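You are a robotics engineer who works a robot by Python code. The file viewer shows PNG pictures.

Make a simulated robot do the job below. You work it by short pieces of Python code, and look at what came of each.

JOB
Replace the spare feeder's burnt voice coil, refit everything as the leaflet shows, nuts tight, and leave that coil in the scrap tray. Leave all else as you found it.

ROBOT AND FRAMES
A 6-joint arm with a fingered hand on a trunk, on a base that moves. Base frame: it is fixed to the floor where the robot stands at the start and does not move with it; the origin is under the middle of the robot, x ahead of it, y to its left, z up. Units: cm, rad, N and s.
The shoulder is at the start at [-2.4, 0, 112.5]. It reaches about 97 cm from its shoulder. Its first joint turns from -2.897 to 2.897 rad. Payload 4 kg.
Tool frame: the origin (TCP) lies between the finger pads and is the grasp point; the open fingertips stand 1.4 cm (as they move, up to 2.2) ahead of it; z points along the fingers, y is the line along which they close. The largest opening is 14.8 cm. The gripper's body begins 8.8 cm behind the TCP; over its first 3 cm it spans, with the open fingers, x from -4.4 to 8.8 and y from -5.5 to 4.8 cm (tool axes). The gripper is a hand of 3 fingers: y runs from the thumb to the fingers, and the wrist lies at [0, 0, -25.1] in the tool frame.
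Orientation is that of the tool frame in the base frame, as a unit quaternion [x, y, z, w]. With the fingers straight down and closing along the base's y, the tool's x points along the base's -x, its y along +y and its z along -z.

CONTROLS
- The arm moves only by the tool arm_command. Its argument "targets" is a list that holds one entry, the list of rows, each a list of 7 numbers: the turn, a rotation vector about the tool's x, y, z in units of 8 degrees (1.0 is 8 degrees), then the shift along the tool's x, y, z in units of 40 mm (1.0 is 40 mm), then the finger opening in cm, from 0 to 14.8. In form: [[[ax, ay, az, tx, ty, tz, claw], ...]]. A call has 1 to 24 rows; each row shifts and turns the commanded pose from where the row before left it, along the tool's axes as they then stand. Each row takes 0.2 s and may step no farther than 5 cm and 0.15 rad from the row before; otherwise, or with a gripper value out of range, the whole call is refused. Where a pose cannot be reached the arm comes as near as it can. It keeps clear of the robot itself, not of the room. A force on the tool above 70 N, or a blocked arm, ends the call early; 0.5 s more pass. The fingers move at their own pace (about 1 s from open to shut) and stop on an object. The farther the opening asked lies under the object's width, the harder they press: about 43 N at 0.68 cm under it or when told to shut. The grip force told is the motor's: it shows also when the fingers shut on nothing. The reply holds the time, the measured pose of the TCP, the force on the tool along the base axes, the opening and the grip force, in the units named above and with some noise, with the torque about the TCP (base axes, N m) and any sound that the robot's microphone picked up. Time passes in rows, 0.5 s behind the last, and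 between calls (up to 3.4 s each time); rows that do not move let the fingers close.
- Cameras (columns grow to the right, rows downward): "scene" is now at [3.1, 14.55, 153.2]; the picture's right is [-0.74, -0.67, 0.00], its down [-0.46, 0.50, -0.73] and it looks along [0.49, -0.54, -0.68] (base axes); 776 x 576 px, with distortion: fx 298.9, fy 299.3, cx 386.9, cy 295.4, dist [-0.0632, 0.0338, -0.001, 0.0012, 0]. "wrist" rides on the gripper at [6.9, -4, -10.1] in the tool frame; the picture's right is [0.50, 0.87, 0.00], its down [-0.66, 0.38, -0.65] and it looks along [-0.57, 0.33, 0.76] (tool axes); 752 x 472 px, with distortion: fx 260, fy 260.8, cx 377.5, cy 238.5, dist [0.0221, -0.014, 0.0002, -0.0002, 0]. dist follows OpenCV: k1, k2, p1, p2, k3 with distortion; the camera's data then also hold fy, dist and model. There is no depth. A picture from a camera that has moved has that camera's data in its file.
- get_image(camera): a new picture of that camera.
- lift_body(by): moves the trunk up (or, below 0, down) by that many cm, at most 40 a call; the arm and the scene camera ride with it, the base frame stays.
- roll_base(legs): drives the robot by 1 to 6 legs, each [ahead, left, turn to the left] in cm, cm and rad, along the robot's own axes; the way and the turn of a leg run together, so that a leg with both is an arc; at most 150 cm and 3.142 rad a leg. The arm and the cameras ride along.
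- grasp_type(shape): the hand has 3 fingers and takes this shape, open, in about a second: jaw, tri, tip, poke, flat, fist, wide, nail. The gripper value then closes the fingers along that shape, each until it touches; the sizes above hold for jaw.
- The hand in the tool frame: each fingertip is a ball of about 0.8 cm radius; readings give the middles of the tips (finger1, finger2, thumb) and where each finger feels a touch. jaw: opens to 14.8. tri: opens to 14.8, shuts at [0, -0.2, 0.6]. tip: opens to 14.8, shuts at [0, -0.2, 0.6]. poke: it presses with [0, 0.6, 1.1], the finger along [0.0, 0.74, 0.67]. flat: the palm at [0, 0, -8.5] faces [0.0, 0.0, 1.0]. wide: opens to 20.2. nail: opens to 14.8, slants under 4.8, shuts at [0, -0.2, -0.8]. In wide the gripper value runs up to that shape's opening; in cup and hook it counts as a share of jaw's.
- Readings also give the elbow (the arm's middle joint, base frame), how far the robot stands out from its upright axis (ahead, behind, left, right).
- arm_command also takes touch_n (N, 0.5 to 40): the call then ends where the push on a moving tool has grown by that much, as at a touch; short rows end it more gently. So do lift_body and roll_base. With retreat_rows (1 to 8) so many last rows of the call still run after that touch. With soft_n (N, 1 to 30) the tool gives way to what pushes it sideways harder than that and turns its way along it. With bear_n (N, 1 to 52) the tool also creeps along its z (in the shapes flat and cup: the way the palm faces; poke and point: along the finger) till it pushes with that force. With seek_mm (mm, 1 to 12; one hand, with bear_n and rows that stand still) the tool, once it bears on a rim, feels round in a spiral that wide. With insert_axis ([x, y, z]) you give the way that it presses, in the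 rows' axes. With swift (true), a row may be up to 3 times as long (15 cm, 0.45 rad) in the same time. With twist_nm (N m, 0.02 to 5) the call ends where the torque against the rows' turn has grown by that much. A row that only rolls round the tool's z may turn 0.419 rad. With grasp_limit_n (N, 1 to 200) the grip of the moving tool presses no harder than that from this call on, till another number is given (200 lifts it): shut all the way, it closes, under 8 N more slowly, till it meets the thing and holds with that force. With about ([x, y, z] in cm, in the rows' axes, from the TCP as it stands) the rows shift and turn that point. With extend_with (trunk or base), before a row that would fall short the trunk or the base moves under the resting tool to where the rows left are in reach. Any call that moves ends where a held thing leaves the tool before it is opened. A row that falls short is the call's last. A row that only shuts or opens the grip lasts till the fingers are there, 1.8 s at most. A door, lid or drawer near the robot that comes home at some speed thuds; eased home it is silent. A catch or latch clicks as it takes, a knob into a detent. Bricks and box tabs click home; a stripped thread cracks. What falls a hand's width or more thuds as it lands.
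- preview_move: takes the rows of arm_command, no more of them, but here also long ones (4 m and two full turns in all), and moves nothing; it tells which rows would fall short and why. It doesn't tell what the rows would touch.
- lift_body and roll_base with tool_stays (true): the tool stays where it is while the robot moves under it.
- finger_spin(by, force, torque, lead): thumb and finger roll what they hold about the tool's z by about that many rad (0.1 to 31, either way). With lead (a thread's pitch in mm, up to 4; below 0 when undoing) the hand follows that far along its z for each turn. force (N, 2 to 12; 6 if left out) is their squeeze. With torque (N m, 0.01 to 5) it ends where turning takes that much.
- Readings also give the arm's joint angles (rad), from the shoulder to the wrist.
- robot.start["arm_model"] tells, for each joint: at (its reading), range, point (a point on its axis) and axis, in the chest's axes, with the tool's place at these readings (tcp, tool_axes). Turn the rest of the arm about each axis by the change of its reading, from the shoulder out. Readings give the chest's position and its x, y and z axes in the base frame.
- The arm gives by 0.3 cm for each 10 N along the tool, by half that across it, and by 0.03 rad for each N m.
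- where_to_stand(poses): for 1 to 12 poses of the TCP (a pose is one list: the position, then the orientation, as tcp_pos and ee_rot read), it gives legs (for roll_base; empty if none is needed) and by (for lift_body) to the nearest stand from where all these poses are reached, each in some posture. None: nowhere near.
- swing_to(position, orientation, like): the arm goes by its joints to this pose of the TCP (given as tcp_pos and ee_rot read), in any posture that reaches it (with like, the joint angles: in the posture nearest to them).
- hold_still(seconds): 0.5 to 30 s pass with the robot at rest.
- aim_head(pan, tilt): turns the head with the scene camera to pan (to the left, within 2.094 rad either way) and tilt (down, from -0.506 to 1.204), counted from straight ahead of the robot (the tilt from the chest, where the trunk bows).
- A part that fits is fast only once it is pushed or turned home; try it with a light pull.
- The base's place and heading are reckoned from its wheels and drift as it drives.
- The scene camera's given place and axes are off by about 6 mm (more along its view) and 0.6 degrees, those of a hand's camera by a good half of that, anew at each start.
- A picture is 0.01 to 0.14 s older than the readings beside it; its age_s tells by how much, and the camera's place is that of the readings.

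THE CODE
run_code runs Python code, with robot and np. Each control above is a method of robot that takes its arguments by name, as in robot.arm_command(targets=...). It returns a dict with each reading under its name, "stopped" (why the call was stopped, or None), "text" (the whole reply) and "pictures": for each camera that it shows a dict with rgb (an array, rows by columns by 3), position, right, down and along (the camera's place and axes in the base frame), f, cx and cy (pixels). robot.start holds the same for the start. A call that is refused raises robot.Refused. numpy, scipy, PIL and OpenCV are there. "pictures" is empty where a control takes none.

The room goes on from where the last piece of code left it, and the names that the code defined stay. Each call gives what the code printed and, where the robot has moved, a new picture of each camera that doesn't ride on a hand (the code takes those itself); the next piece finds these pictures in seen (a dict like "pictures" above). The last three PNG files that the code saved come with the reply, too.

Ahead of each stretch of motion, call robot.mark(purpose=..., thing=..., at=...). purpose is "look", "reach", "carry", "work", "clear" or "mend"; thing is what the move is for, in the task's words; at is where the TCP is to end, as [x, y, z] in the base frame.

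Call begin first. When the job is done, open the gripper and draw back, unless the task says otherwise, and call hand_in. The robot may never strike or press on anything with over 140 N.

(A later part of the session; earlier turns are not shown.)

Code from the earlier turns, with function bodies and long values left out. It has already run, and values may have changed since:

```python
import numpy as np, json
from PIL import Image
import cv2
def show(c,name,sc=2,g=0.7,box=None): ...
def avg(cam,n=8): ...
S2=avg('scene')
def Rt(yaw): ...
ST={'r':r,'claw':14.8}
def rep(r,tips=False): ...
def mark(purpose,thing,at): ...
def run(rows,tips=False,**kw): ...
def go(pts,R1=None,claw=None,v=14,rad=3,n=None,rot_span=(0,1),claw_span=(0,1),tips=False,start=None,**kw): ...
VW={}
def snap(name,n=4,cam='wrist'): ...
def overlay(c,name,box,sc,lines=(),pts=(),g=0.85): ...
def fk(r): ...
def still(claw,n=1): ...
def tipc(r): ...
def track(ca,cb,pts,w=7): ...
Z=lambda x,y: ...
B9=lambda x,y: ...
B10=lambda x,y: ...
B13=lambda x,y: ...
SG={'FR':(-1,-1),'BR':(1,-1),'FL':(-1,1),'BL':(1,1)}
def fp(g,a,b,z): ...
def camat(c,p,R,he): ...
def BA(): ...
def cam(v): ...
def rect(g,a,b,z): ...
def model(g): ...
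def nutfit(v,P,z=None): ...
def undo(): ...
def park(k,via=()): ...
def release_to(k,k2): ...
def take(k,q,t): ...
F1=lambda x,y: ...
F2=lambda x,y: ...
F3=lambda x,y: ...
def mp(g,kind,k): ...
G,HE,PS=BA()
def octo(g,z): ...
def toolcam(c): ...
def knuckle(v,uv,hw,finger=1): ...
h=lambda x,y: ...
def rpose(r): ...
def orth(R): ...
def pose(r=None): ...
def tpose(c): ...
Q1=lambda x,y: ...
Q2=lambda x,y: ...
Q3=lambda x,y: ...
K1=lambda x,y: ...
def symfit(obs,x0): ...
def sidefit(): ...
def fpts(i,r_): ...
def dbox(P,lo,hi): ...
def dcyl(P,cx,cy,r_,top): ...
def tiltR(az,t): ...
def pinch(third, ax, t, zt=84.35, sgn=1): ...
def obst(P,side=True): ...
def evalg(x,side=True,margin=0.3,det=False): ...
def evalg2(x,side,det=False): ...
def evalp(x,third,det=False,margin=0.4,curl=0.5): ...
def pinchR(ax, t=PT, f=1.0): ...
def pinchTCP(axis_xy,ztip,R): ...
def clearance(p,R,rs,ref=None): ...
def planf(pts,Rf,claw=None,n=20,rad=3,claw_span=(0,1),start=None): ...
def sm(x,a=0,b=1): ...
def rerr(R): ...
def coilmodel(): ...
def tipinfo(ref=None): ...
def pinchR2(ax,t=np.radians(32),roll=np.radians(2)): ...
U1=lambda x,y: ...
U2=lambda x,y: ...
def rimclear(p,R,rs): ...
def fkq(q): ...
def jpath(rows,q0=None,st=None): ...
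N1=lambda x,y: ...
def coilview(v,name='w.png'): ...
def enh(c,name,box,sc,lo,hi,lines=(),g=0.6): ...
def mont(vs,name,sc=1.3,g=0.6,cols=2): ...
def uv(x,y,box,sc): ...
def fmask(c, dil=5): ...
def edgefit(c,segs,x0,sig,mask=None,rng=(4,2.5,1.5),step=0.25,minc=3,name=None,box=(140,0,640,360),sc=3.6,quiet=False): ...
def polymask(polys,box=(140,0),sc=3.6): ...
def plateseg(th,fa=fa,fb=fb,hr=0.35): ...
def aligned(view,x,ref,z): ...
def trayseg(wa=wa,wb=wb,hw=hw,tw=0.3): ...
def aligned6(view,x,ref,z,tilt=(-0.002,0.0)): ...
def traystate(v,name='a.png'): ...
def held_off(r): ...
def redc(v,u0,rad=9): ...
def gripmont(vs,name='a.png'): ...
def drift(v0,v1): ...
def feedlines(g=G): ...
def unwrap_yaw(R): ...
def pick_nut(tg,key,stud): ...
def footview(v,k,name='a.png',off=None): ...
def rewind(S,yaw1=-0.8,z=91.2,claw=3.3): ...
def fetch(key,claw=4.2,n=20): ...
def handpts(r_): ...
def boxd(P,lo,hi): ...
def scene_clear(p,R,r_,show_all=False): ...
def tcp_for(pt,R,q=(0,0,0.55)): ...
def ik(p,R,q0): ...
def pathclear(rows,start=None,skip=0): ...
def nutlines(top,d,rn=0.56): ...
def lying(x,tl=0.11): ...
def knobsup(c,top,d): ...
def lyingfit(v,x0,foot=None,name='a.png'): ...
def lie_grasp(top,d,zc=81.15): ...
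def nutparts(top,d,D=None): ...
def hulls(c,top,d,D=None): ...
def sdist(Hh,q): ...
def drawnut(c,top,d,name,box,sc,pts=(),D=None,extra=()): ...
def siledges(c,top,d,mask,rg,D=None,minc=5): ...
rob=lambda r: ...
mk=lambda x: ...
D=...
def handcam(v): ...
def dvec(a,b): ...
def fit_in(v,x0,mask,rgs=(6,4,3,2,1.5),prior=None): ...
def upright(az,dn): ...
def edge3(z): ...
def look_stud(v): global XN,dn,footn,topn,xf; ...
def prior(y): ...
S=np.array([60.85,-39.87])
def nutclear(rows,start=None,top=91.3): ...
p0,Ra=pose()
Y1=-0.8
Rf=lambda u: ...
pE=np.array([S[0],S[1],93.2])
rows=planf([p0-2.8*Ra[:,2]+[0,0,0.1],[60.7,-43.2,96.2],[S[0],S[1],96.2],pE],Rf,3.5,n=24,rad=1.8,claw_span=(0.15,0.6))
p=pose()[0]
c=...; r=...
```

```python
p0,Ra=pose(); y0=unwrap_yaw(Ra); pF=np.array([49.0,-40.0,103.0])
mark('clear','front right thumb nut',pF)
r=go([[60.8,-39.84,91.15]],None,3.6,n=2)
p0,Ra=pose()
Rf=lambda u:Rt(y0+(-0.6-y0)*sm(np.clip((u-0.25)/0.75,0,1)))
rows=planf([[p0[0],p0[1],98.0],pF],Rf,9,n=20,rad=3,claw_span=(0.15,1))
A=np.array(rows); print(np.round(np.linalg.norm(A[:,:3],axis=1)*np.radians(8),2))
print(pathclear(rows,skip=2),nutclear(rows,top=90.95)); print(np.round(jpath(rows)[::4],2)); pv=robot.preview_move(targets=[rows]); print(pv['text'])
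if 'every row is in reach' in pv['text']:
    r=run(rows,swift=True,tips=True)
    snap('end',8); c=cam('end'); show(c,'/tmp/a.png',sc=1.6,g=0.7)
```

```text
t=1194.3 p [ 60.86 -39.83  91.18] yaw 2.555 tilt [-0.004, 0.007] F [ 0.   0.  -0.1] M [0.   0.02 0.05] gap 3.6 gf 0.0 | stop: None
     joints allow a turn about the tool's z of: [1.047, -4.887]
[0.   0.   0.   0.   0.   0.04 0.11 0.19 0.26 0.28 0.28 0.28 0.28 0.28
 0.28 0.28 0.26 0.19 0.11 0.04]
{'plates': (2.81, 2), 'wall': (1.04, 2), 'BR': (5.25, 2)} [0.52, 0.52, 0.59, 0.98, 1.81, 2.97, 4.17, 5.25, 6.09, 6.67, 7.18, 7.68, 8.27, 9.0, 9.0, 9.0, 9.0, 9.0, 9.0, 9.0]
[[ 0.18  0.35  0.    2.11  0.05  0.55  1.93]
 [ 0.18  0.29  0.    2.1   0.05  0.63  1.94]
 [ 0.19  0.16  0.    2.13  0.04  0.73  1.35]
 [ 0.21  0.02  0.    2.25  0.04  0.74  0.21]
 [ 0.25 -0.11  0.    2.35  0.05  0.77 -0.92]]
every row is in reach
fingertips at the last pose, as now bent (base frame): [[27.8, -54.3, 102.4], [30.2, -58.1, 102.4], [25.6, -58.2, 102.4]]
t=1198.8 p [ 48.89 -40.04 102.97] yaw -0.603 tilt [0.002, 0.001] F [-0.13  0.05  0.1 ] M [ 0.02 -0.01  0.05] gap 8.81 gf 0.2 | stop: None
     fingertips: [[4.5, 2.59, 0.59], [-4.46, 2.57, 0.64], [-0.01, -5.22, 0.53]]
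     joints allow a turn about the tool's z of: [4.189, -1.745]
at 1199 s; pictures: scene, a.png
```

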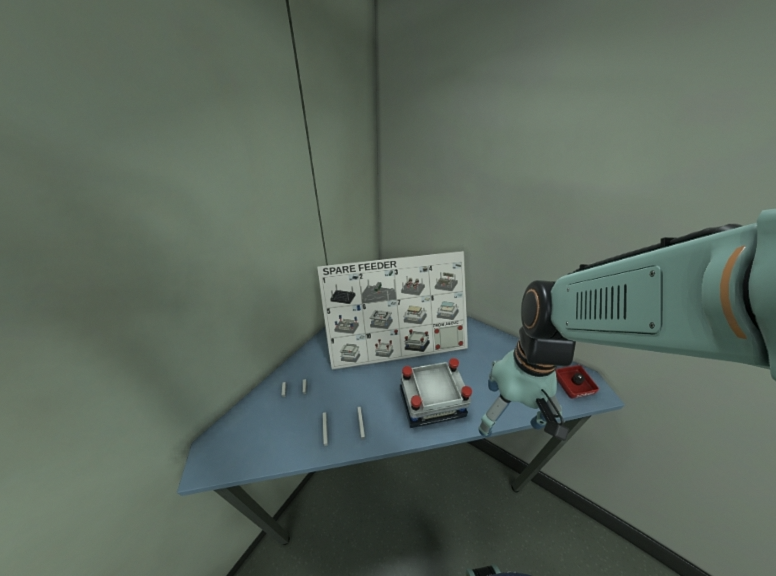

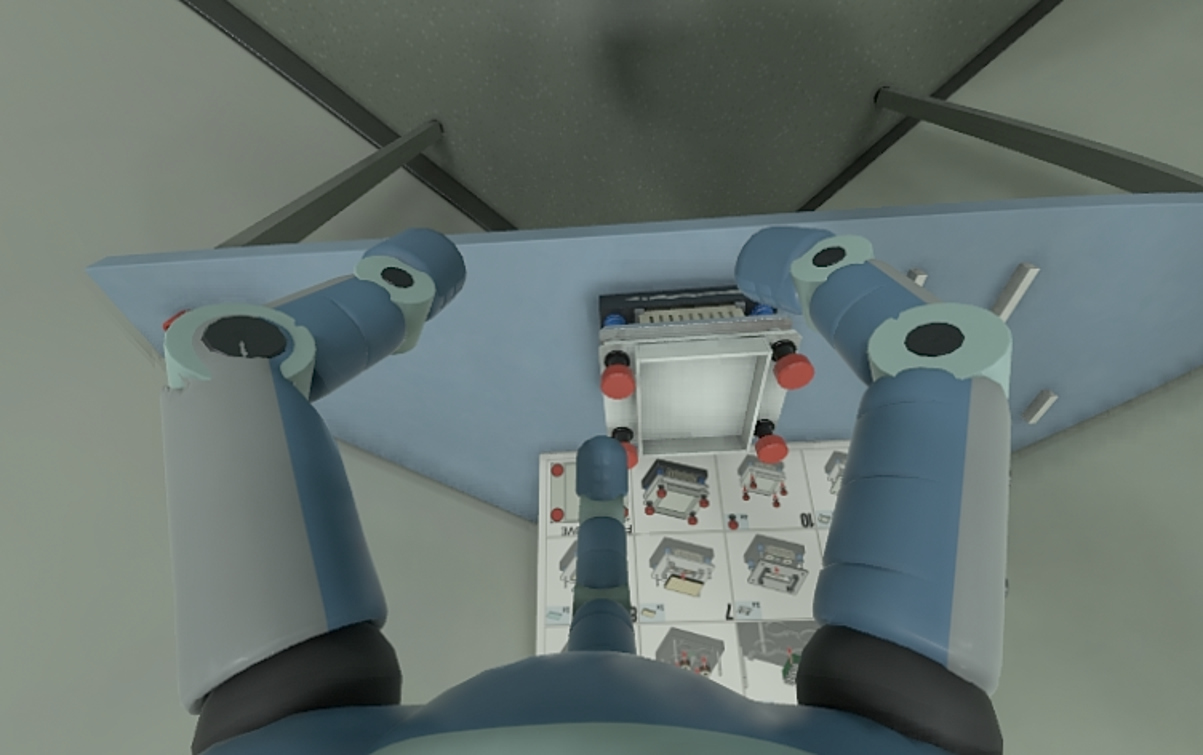

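```python
c=cam('end')
I=Image.fromarray((np.clip(c['rgb'][165:345,335:560]/255.,0,1)**0.7*255).astype(np.uint8)).resize((225*5,180*5),Image.BICUBIC).rotate(180); I.save('/tmp/a.png')
overlay(c,'/tmp/b.png',(355,165,530,305),6,feedlines()[:3],g=0.7); J=np.array(Image.open('/tmp/b.png'))
for k in SG:
    for Hh in hulls(c,[*mp(G,'s',k)[:2],90.95],[0,0,-1],D): cv2.polylines(J,[np.round(((Hh+0.5-[355,165])*6-0.5)*8).astype(np.int32)],True,(0,255,255),1,cv2.LINE_AA,3)
Image.fromarray(J).rotate(180).save('/tmp/b.png')
for k in('FR','FL','BL'):
    try: print(k,nutfit('end',[*mp(G,'s',k)[:2],90.9]),mp(G,'s',k))
    except Exception as e: print(k,e)
s=avg('scene',8); show(s,'/tmp/c.png',sc=3.0,g=0.8,box=(255,240,635,470))
```

```text
FR (array([ 60.56, -39.91,  91.09]), np.float64(0.3571182779480842)) [ 60.85 -39.87  88.93]
FL (array([ 61.  , -27.38,  90.67]), np.float64(0.44310006964964266)) [ 60.8  -27.47  88.93]
BL (array([ 69.02, -27.64,  91.03]), np.float64(0.34802426606585896)) [ 69.22 -27.44  88.93]
at 1199 s; pictures: a.png, b.png, c.png
```

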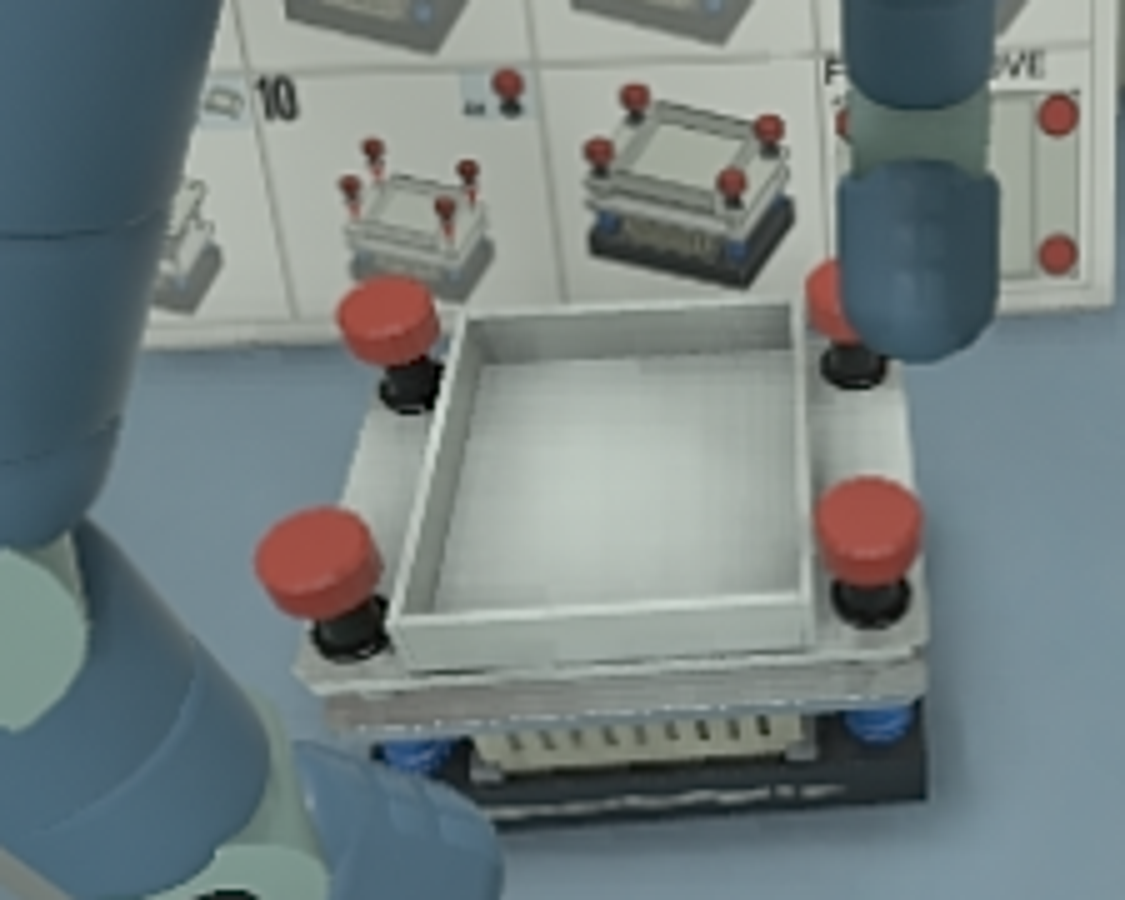

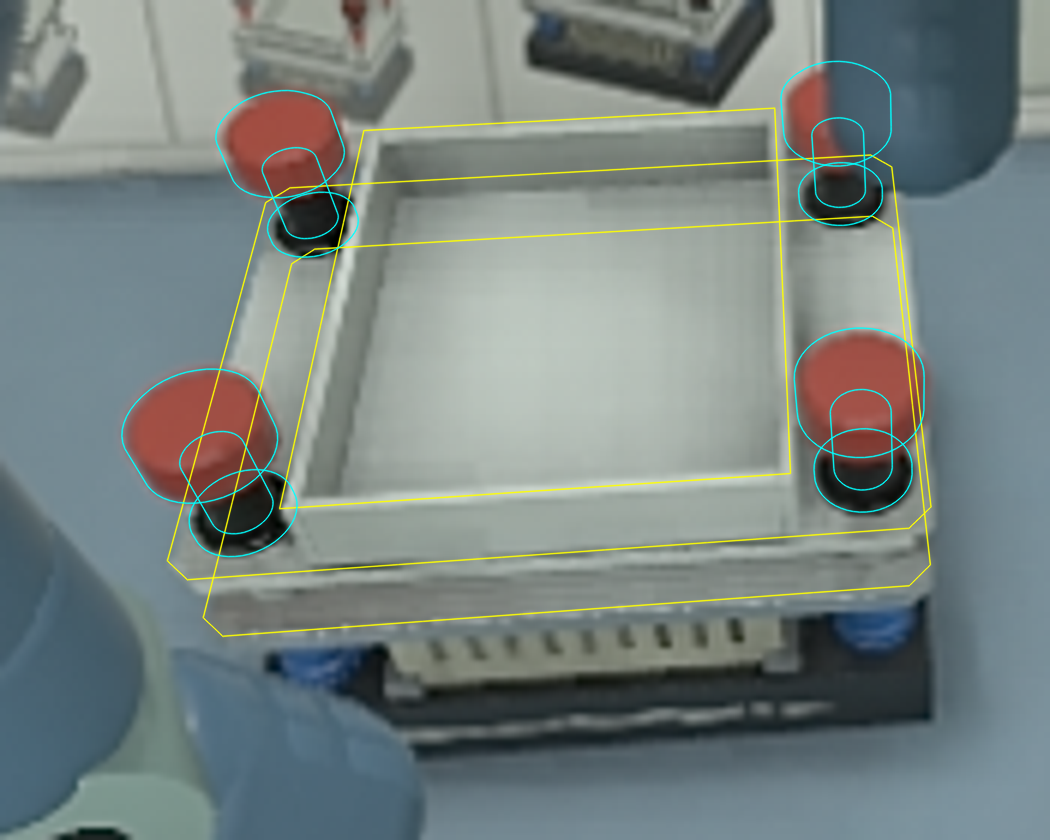

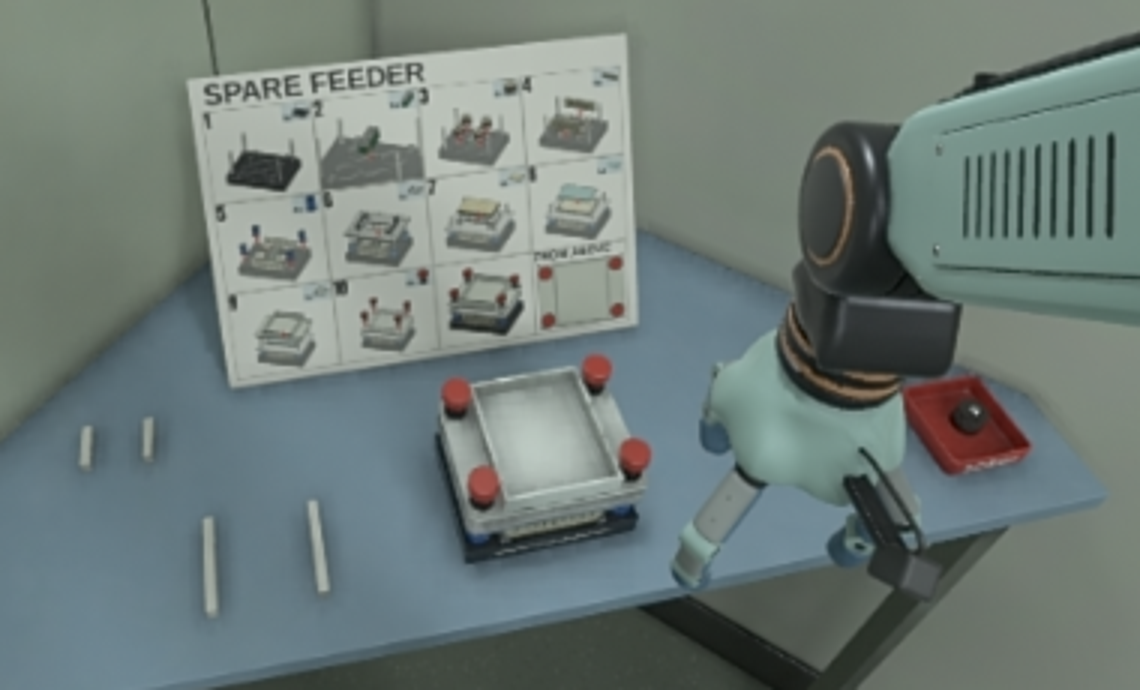

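```python
s0=robot.start['pictures']['scene']; print(list(VW.keys())[:14])
show(s0,'/tmp/a.png',sc=1.5,g=0.8)
cands=[(k,v) for k,v in globals().items() if isinstance(v,dict) and 'rgb' in v and getattr(v['rgb'],'shape',(0,))[0]==576]
print([(k,np.round(v['position'],1).tolist()) for k,v in cands])
print([(k,np.round(v['position'],1).tolist()) for k,v in VW.items() if v['rgb'].shape[0]==576])
```

```text
['w2', 's2', 'w3', 'w4', 'w4b', 'w5', 'w5b', 'w6', 'w7', 'w8', 'w9', 'w10', 'w11', 'w12']
[('s', [19.9, -23.9, 153.5]), ('S0', [3.1, 14.6, 153.2]), ('S1', [8.7, -13.5, 153.5]), ('S2', [19.9, -23.9, 153.5]), ('s2', [28.1, -13.4, 153.5]), ('s2c', [27.6, -14.0, 154.0]), ('s0', [3.1, 14.6, 153.2])]
[('s2', [28.1, -13.4, 153.5]), ('s3', [28.1, -13.3, 153.4])]
at 1199 s; pictures: a.png
```

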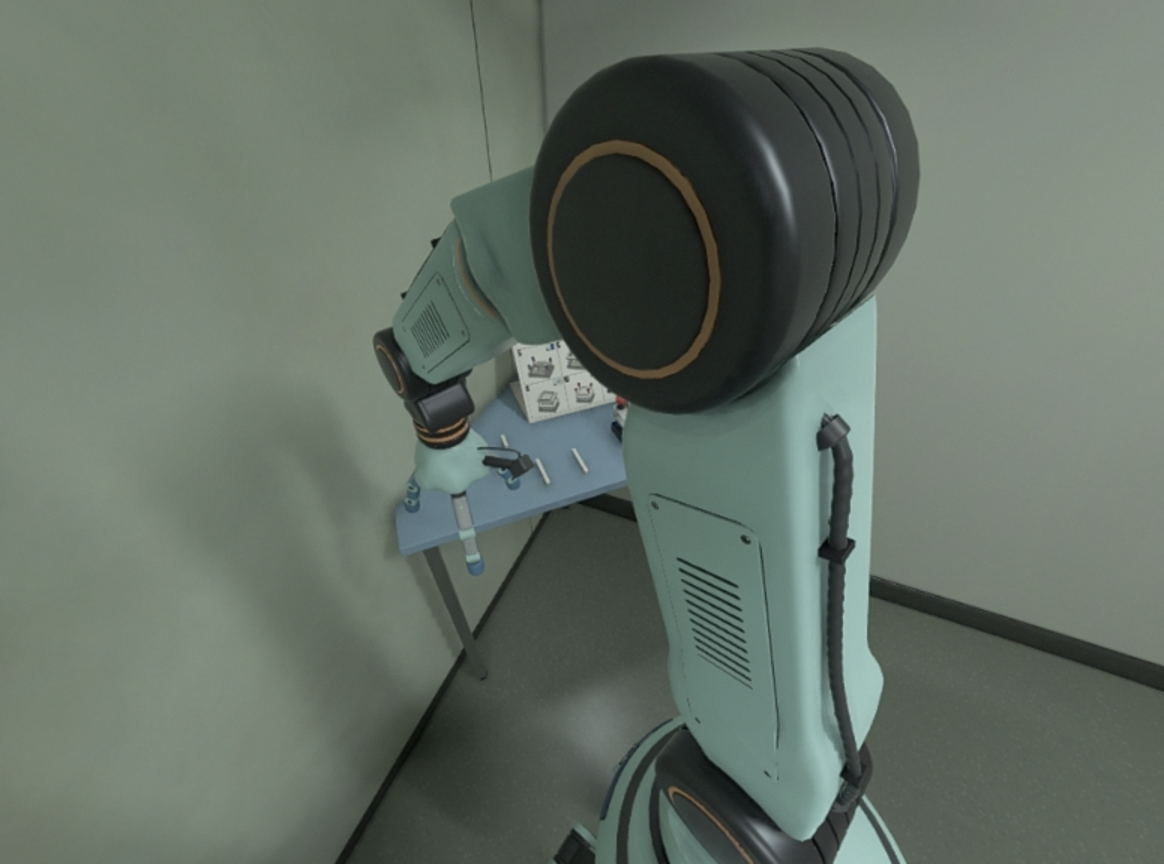

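```python
box=(255,240,635,470)
f=lambda c:np.array(Image.fromarray((np.clip(c['rgb'][box[1]:box[3],box[0]:box[2]]/255.,0,1)**0.8*255).astype(np.uint8)).resize((int(380*2.4),int(230*2.4)),Image.BICUBIC))
Image.fromarray(np.concatenate([f(S2),f(s)],0)).save('/tmp/a.png')
```

```text
at 1199 s; pictures: a.png
```

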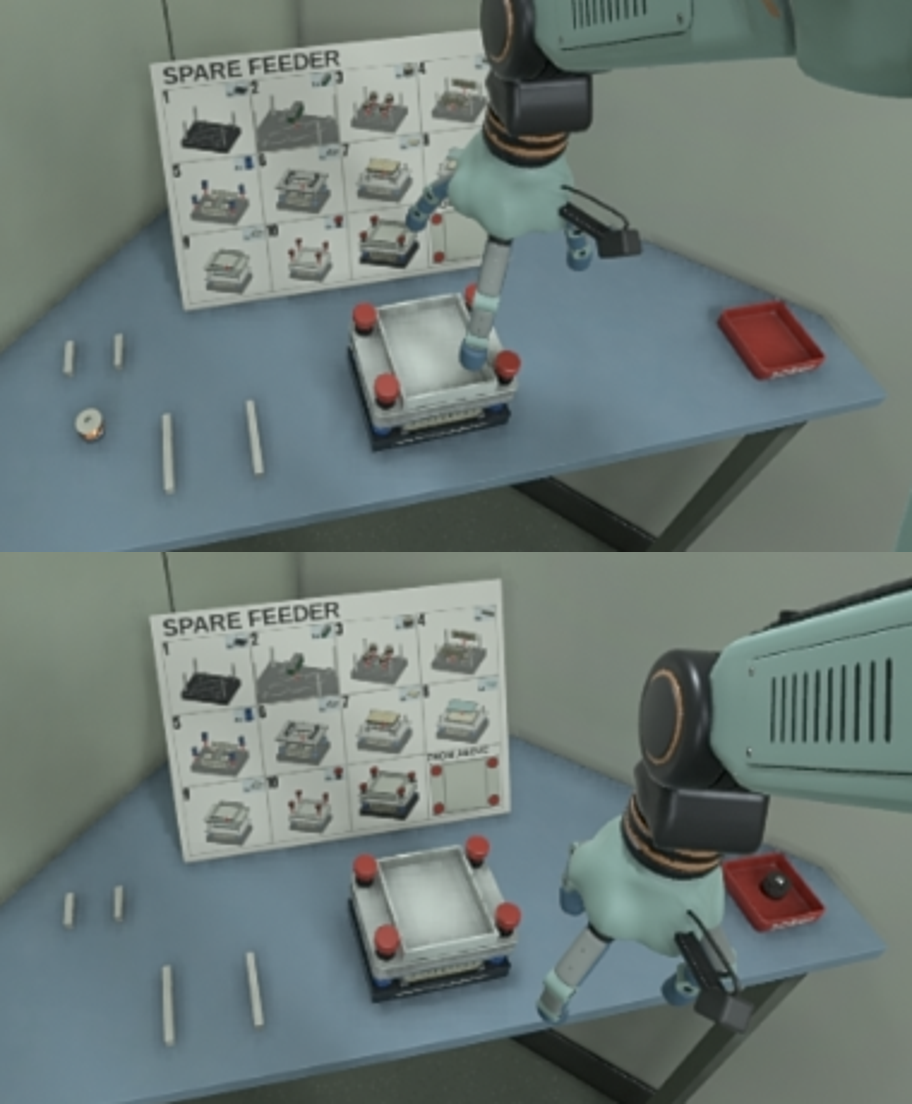

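Request:
hand_in()

```text
Handed in.
```

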